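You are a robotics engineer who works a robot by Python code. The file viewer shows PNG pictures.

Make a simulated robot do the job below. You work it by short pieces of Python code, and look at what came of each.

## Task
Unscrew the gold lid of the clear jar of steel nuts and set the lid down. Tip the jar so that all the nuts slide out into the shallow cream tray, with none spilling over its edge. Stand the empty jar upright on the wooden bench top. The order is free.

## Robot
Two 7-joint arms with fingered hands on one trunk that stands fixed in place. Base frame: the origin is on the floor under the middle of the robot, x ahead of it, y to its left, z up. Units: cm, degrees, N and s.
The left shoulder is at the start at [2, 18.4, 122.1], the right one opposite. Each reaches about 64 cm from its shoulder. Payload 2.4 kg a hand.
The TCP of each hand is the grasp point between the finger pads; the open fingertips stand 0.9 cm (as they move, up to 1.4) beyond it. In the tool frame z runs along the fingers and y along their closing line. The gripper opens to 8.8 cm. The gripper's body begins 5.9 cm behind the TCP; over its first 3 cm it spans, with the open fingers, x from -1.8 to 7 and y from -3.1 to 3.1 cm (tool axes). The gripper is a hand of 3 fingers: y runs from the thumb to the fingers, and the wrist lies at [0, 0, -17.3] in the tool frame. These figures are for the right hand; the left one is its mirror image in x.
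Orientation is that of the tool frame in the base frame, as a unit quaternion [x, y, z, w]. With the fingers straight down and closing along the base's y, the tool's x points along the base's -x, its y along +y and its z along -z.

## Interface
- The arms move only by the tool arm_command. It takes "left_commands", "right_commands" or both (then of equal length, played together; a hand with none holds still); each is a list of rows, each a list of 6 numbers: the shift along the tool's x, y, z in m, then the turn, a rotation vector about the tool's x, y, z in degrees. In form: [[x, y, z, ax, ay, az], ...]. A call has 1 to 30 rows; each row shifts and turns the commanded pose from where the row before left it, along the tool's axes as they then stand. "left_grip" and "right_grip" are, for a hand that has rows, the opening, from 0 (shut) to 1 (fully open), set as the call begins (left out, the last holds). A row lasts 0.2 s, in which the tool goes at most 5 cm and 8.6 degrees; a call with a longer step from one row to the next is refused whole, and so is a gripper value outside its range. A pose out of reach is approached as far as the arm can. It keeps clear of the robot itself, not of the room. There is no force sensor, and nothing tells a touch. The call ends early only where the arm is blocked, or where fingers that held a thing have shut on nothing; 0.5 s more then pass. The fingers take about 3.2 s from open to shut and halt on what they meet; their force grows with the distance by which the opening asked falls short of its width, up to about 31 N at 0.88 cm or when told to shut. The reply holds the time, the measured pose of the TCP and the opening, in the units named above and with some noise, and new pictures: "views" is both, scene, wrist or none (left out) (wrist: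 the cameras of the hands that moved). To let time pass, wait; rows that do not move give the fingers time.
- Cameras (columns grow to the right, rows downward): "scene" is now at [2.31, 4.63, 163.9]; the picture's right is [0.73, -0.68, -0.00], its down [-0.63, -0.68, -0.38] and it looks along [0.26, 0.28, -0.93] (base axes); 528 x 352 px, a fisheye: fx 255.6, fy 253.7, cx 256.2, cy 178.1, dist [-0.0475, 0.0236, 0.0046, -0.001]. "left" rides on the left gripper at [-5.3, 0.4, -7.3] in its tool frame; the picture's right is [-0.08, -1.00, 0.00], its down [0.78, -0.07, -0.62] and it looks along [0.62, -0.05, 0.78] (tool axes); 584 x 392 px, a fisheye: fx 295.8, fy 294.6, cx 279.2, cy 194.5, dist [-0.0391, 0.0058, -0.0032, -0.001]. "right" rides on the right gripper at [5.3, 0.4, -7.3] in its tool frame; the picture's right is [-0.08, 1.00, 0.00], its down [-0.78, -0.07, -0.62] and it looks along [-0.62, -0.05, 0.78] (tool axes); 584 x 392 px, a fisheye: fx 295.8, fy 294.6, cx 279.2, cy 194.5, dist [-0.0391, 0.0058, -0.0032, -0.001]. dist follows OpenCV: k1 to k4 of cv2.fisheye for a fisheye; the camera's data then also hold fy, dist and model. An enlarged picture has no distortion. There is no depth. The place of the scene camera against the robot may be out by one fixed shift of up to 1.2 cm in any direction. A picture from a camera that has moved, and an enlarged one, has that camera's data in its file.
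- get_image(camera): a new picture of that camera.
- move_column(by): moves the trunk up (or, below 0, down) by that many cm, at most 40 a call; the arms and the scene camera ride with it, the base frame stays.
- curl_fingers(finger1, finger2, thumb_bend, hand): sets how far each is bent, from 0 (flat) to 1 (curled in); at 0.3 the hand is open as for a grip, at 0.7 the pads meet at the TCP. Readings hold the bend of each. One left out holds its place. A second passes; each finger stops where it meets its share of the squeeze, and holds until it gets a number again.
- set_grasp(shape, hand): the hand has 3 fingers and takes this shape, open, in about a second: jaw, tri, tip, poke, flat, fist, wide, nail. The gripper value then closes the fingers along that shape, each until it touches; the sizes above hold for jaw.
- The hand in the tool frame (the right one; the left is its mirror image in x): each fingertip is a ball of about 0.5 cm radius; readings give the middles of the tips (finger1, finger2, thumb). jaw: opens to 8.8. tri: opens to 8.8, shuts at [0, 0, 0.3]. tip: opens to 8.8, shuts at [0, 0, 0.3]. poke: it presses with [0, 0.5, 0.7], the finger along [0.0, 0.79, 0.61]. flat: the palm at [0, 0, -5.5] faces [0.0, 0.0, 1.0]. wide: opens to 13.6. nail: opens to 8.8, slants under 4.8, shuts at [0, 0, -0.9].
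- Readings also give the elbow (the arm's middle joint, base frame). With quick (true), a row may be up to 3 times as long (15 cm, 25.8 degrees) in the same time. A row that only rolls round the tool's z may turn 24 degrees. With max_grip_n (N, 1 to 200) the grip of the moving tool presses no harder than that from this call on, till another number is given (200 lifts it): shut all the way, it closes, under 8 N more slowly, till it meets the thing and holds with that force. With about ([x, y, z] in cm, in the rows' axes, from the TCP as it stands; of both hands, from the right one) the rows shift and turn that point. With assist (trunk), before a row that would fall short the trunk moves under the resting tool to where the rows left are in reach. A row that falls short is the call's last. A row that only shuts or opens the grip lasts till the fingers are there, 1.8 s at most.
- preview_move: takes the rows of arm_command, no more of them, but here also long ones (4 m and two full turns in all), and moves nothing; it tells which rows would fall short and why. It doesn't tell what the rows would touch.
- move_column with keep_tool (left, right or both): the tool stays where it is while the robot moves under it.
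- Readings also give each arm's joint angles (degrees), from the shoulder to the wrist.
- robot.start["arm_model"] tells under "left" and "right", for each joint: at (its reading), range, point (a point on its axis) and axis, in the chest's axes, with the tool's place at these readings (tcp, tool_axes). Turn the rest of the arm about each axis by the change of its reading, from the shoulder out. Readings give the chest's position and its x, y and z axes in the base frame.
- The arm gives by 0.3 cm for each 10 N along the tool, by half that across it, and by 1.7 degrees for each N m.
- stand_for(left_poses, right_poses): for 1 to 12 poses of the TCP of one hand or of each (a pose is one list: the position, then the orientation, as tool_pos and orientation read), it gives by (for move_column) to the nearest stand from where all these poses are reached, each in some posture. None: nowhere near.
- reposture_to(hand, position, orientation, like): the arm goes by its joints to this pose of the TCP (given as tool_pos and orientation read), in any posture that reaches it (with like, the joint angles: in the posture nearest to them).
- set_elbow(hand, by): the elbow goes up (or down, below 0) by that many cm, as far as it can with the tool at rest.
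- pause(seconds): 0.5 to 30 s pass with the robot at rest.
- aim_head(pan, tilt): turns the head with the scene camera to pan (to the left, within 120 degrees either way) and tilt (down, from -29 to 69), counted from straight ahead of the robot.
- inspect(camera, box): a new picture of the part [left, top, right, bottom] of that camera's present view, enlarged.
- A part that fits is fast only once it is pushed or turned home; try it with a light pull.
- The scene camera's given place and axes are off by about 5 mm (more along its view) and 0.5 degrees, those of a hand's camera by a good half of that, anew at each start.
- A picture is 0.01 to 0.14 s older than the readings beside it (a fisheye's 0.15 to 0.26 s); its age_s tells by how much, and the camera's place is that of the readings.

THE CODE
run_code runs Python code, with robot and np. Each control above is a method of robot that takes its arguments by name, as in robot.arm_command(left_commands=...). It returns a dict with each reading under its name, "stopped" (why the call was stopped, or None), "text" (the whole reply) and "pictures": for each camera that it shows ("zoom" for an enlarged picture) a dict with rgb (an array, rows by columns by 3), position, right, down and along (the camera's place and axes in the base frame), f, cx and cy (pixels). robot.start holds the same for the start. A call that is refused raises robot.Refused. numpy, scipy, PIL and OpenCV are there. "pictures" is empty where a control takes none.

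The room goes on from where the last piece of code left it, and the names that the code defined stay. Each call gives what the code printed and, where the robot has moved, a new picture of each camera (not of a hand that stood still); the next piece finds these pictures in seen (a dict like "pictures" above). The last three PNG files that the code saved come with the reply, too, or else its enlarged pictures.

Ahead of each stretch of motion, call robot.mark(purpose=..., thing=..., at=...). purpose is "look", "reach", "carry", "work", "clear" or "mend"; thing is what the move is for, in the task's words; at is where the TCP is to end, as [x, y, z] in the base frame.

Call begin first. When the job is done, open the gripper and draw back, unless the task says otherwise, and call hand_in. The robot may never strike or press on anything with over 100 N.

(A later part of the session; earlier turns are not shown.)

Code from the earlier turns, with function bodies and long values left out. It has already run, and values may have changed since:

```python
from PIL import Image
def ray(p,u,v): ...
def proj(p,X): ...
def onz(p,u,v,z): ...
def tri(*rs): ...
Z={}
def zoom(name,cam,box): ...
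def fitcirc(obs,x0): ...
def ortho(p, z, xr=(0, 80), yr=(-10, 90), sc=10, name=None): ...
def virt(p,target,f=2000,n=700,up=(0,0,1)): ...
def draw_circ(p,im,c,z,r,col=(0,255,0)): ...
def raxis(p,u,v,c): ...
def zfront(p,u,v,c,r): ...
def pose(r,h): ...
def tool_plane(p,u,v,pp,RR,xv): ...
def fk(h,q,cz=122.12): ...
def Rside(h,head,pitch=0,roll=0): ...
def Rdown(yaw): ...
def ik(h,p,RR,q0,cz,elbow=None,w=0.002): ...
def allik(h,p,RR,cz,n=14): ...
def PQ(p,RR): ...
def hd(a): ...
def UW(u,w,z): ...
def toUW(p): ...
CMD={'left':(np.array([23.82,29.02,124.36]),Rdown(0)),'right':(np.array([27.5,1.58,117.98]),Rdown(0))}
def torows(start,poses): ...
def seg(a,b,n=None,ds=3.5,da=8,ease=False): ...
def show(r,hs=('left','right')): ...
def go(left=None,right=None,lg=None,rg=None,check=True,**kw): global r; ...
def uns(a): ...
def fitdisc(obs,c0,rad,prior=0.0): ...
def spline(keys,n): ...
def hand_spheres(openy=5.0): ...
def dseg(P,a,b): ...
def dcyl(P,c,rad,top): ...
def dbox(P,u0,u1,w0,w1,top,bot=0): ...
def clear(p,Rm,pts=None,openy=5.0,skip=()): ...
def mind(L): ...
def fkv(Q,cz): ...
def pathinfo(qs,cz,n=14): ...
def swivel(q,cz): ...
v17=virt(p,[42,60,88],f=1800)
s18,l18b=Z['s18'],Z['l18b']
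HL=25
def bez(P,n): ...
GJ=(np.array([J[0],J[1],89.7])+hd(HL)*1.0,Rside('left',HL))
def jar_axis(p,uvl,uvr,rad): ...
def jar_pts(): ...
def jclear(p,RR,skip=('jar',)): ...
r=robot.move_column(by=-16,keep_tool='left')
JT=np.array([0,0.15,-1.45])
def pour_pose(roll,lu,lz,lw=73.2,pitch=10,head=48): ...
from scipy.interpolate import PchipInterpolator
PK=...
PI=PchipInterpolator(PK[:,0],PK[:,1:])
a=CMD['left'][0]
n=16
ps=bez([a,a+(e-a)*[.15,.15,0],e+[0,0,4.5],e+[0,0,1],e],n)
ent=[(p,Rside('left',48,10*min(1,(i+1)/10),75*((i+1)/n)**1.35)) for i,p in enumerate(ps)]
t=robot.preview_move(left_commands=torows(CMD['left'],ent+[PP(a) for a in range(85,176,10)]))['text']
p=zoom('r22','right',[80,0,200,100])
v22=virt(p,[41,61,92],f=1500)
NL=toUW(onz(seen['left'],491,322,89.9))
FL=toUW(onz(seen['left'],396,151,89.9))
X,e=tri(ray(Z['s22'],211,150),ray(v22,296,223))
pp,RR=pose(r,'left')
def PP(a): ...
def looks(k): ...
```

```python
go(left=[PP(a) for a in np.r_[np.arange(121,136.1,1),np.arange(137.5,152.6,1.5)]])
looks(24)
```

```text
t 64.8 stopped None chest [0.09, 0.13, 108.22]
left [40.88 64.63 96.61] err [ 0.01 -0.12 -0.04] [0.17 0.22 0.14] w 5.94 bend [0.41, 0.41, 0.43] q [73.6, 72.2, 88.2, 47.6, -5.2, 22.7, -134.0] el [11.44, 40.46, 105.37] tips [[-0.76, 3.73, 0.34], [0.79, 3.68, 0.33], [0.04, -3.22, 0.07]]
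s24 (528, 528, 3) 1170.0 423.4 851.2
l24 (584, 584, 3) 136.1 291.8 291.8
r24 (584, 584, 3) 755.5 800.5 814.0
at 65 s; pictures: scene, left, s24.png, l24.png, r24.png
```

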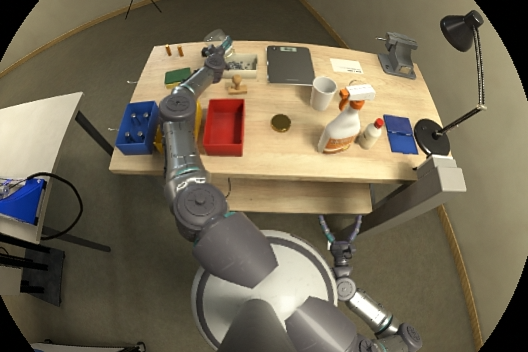

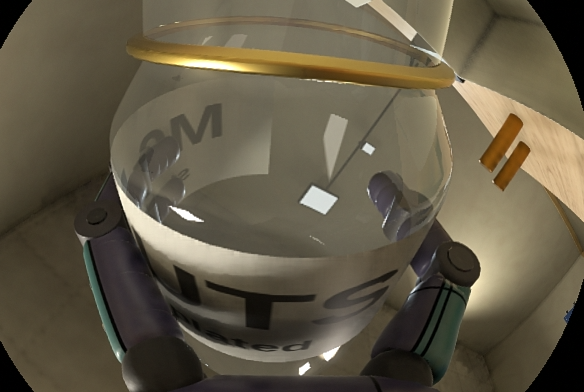

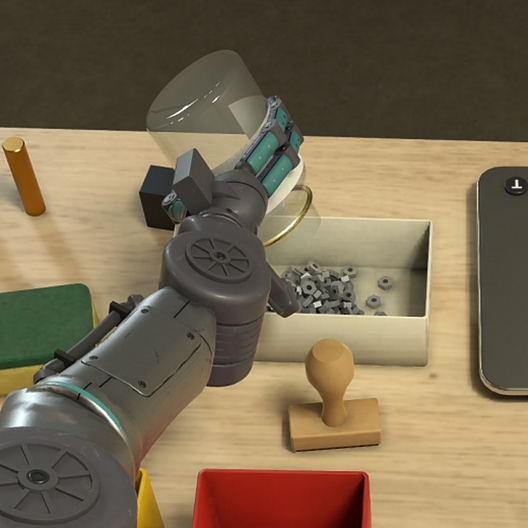

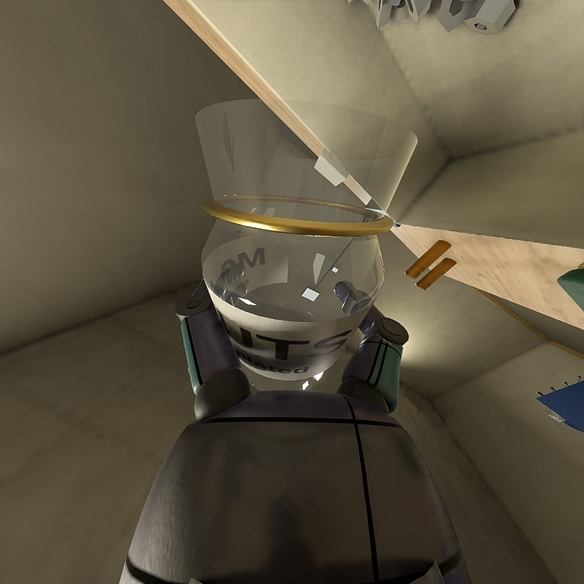

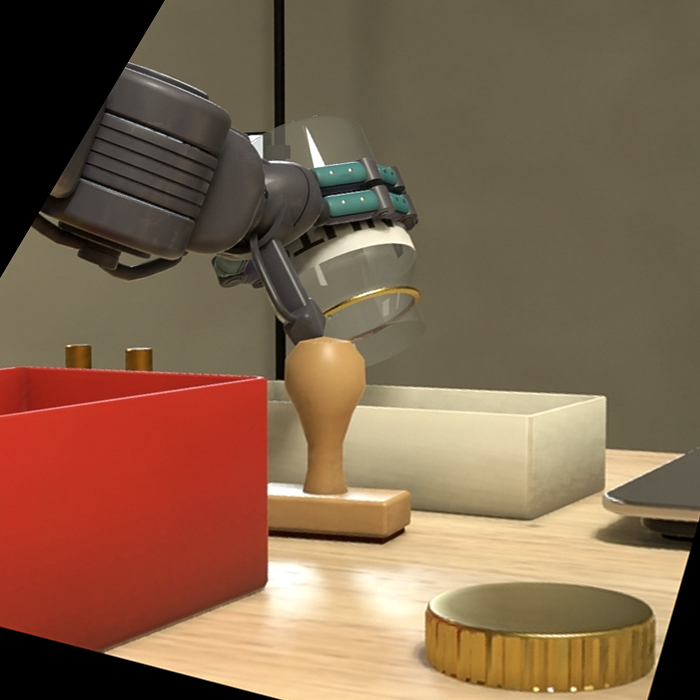

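```python
robot.mark(purpose='carry',thing='empty jar',at=[float(v) for v in GJ[0]])
a=CMD['left'][0];e=UW(-9,56,100.5);n=21
ps=bez([a,a+[0,0,5],a+[0,0,6],UW(-17,66,102),e],n)
ret=[(p,Rside('left',48-6*((i+1)/n)**2,10*(1-(i+1)/n),max(0,152.5-np.r_[2,6,np.arange(13,200,8.)][i]))) for i,p in enumerate(ps)]
c1=mind([clear(p,RR.as_matrix(),openy=4,skip=('jar',)) for p,RR in ret]);c2=mind([jclear(p,RR) for p,RR in ret]);print(c1,c2)
assert min(c1['stamp'],c2['stamp'],c1['bins'],c2['bins'])>2
go(left=ret)
r=robot.move_column(by=15,keep_tool='left');CMD['right']=(CMD['right'][0]+[0,0,15],CMD['right'][1]);show(r)
zoom('s25','scene',[185,55,285,145])
p=zoom('l25','left',[90,0,470,330])
```

```text
{'spray': 20.4, 'bins': 2.8, 'bench': 7.0, 'stamp': 2.5, 'mug': 17.0, 'tray': 2.8} {'spray': 24.1, 'bins': 3.6, 'bench': 5.5, 'stamp': 2.7, 'mug': 18.0, 'tray': 1.1}
t 69.4 stopped None chest [0.07, 0.13, 108.22]
left [ 33.36  46.01 100.33] err [ 0.13  0.05 -0.17] [-0.2   0.26  0.01] w 5.95 bend [0.41, 0.41, 0.43] q [72.0, 97.8, 85.7, 126.1, -17.4, 73.4, 20.1] el [1.43, 42.63, 108.21] tips [[-0.76, 3.73, 0.34], [0.79, 3.68, 0.33], [0.04, -3.22, 0.07]]
t 72.2 stopped None chest [0.1, -0.05, 123.06]
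left [ 33.39  45.91 100.38] err [ 0.16 -0.05 -0.12] [-0.2   0.05  0.1 ] w 5.95 bend [0.41, 0.41, 0.43] q [55.5, 75.7, 70.3, 100.9, -32.7, 84.0, 49.1] el [8.47, 40.88, 117.77] tips [[-0.76, 3.73, 0.34], [0.79, 3.68, 0.33], [0.04, -3.22, 0.07]]
right [ 26.24  -0.12 105.82] err [ 0.24 -0.12 -0.18] [ 0.08 -0.21 -0.09] w 8.82 bend [0.3, 0.3, 0.3] q [40.6, 47.4, 83.5, 136.8, -56.9, 48.2, 4.0] el [13.74, -34.34, 109.41] tips [[0.75, 4.95, 0.32], [-0.84, 4.88, 0.26], [-0.02, -4.99, 0.34]]
s25 (528, 528, 3) 1196.2 379.0 672.6
l25 (584, 584, 3) 297.4 289.9 351.2
at 72 s; pictures: scene, right, left, s25.png, l25.png
```

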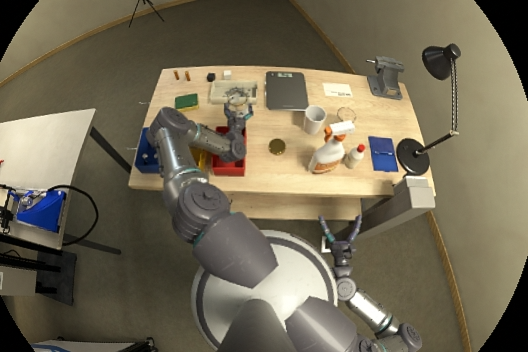

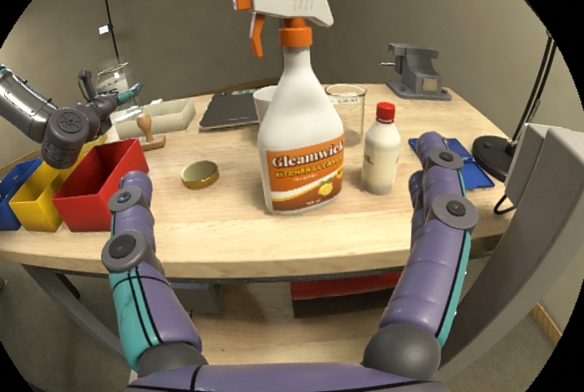

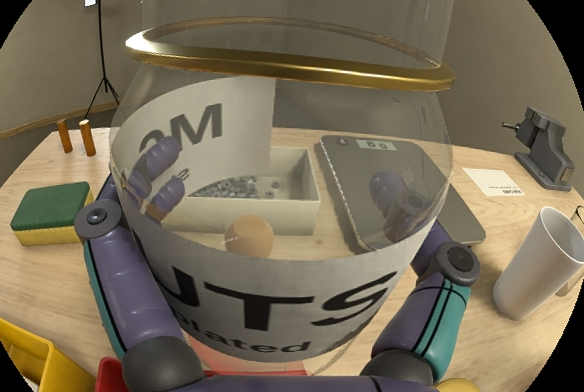

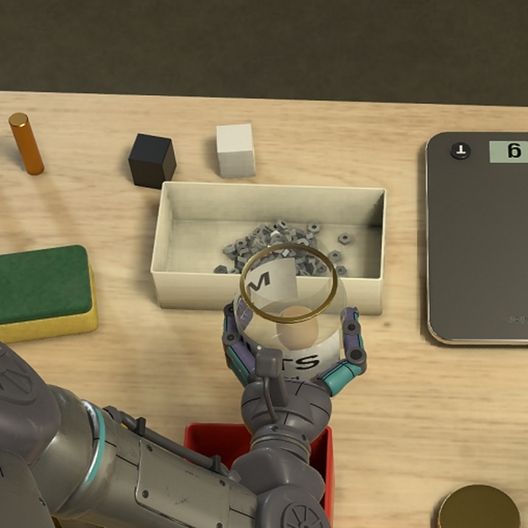

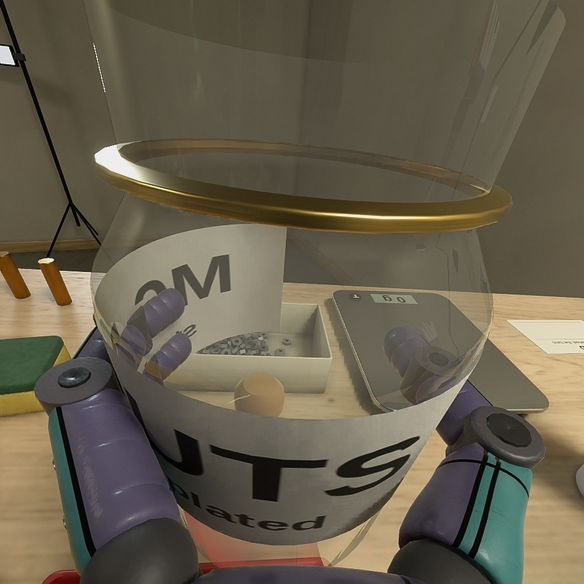

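```python
print('ring',jar_axis(Z['l25'],(95,158),(512,203),3.07))
SP=GJ[0]+hd(HL)*1.2+[0,0,-0.03]
robot.mark(purpose='carry',thing='empty jar',at=[float(v) for v in SP])
a=CMD['left'][0];n=17
ps=bez([a,a+[0,-3,0],SP+[2,2,12],SP+[.5,0,12],SP+[0,0,5],SP+[0,0,1.2]],n)+[SP+[0,0,.5],SP+[0,0,.15],SP]
dn=[(p,Rside('left',42+(HL-42)*min(1,(i+1)/12))) for i,p in enumerate(ps)]
c1=mind([clear(p,RR.as_matrix(),openy=4,skip=('jar',)) for p,RR in dn]);c2=mind([jclear(p,RR) for p,RR in dn]);print(c1,c2)
assert min(c1['bins'],c2['bins'])>2
go(left=dn)
p=zoom('r26','right',[120,150,230,265]);v=virt(p,[29,25.4,90],f=1400);Image.fromarray(v['rgb']).save('r26.png')
p=zoom('l26','left',[90,0,470,330])
```

```text
ring [-4.67  0.22 -1.65]
{'spray': 8.2, 'bins': 2.8, 'bench': 0.5, 'stamp': 6.9, 'mug': 14.3, 'tray': 15.1} {'spray': 9.5, 'bins': 3.6, 'bench': -0.0, 'stamp': 4.1, 'mug': 14.5, 'tray': 12.7}
t 76.3 stopped None chest [0.09, -0.07, 123.09]
left [30.34 25.87 89.6 ] err [ 0.1  -0.01 -0.07] [-0.08  0.02 -0.08] w 5.95 bend [0.41, 0.41, 0.43] q [38.4, 40.8, 64.0, 91.8, -43.3, 106.9, 48.4] el [13.6, 32.21, 107.19] tips [[-0.76, 3.73, 0.34], [0.79, 3.68, 0.33], [0.04, -3.22, 0.07]]
r26 (584, 584, 3) 1290.0 800.8 224.1
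l26 (584, 584, 3) 297.4 289.9 351.2
at 76 s; pictures: scene, right, left, r26.png, l26.png
```

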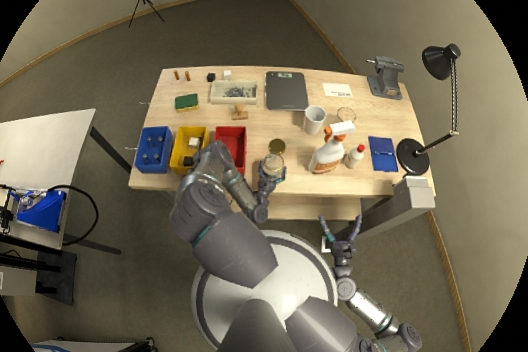

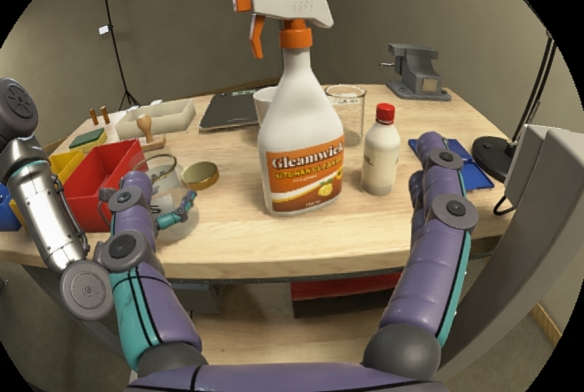

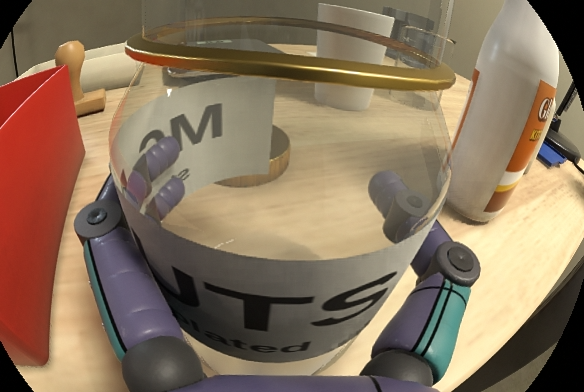

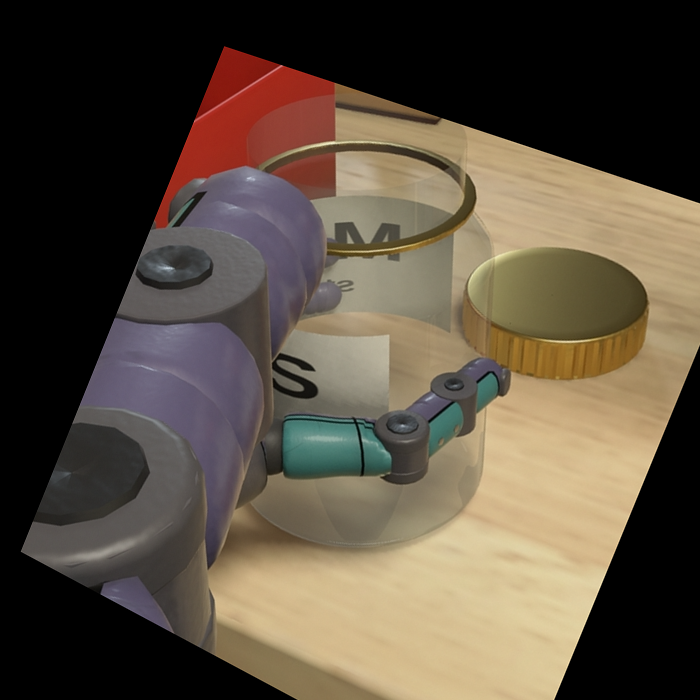

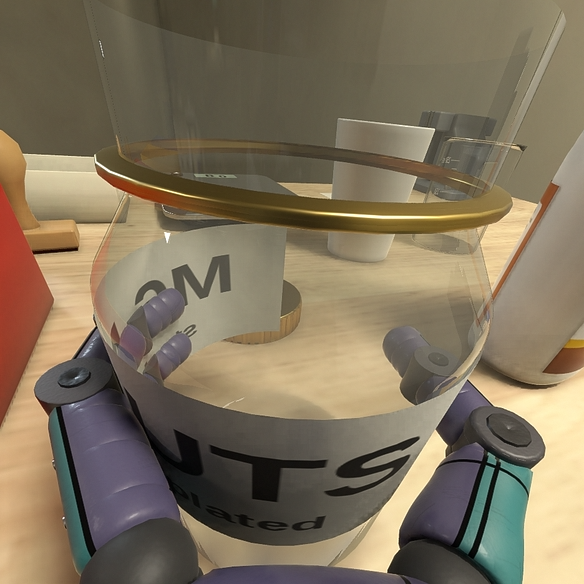

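```python
out=[(SP-hd(HL)*d+[0,0,d*.12],Rside('left',HL)) for d in [.4,1.3,2.7,4.4,6.2,8,9.5,10.5,11]]
t=robot.preview_move(left_commands=torows(CMD['left'],out))['text'];print(t)
robot.mark(purpose='clear',thing='empty jar',at=[float(v) for v in out[-1][0]])
go(left=[CMD['left']],lg=1,check=False)
assert r['left_gripper_width']>8.4
go(left=out);show(r,['right'])
zoom('s27','scene',[195,58,275,128])
zoom('s27b','scene',[240,130,310,205])
zoom('s27c','scene',[125,50,325,215])
```

```text
every row is in reach
left fingertips at the last pose, as now bent (base frame): [[19.1, 24.7, 91.7], [19.1, 24.6, 90.1], [21.9, 18.2, 90.9]]
t 77.9 stopped None chest [0.1, -0.06, 123.09]
left [30.42 25.9  89.66] err [ 0.18  0.02 -0.01] [-0.16  0.19 -0.12] w 8.74 bend [0.29, 0.29, 0.3] q [38.4, 40.8, 64.0, 91.7, -43.3, 106.8, 48.4] el [13.6, 32.21, 107.19] tips [[-0.76, 5.0, 0.28], [0.76, 5.09, 0.34], [-0.01, -5.0, 0.29]]
t 80.2 stopped None chest [0.1, -0.06, 123.04]
left [20.33 21.1  90.83] err [ 0.06 -0.13 -0.16] [-0.24  0.18 -0.04] w 8.76 bend [0.29, 0.29, 0.3] q [11.8, 40.6, 80.8, 103.6, -68.7, 115.4, 31.4] el [5.4, 32.11, 103.41] tips [[-0.76, 5.0, 0.28], [0.76, 5.09, 0.34], [-0.01, -5.0, 0.29]]
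t 80.2 stopped None chest [0.1, -0.06, 123.04]
right [ 26.23  -0.11 105.83] err [ 0.23 -0.11 -0.17] [-0.1  -0.14 -0.12] w 8.82 bend [0.3, 0.3, 0.3] q [40.6, 47.4, 83.5, 136.9, -56.8, 48.3, 4.0] el [13.52, -33.9, 109.31] tips [[0.75, 4.95, 0.32], [-0.84, 4.88, 0.26], [-0.02, -4.99, 0.34]]
s27 (528, 528, 3) 1511.8 405.9 817.0
s27b (528, 528, 3) 1737.0 131.4 339.8
s27c (528, 528, 3) 555.6 356.7 394.0
at 80 s; pictures: scene, right, left, s27.png, s27b.png, s27c.png
```

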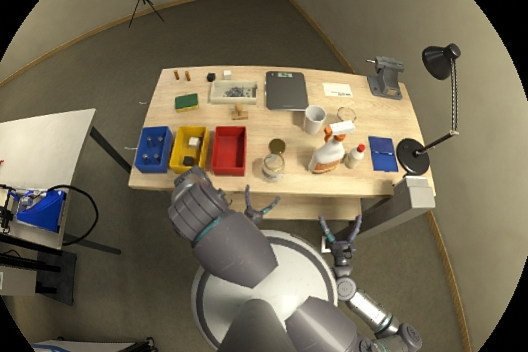

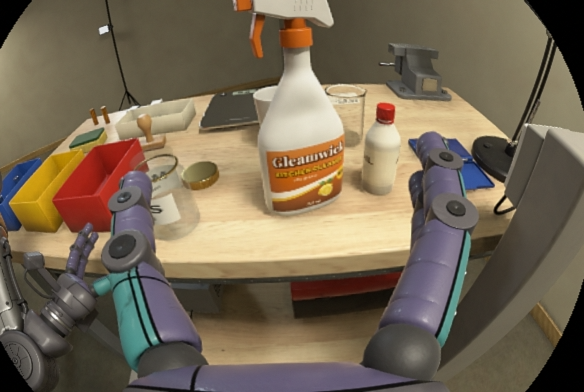

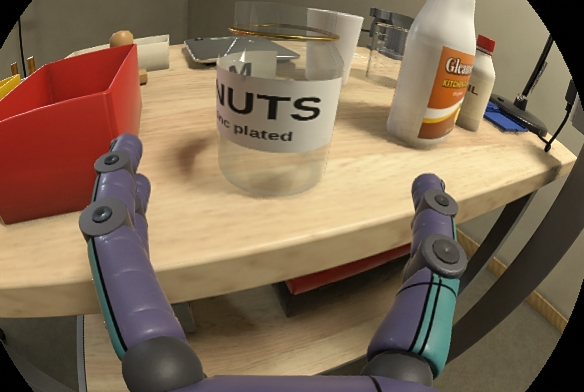

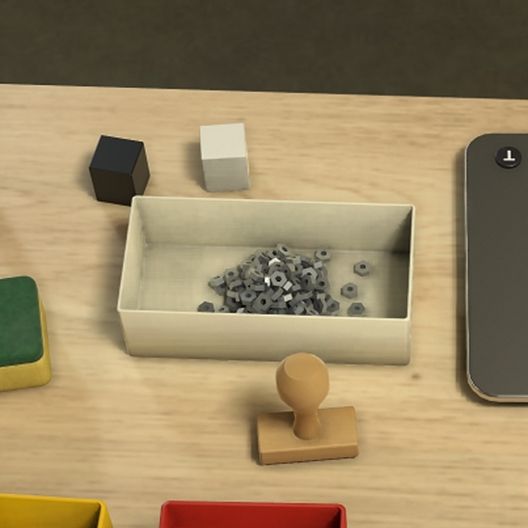

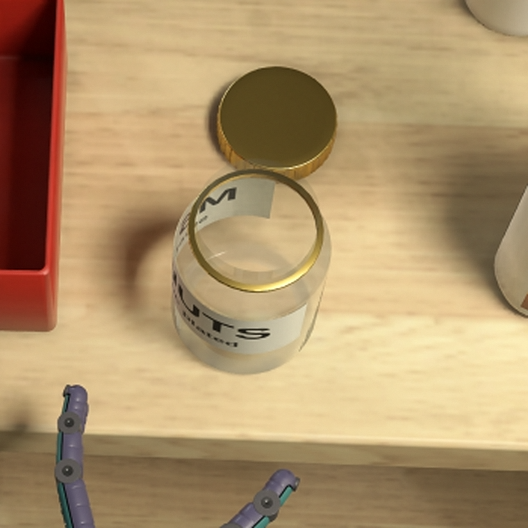

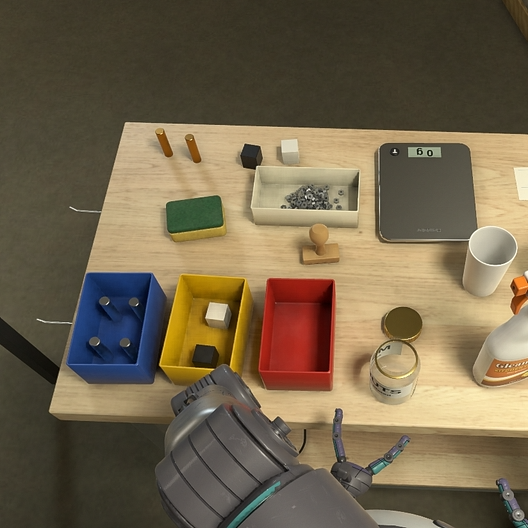

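Request:
hand_in()

```text
Handed in.
```

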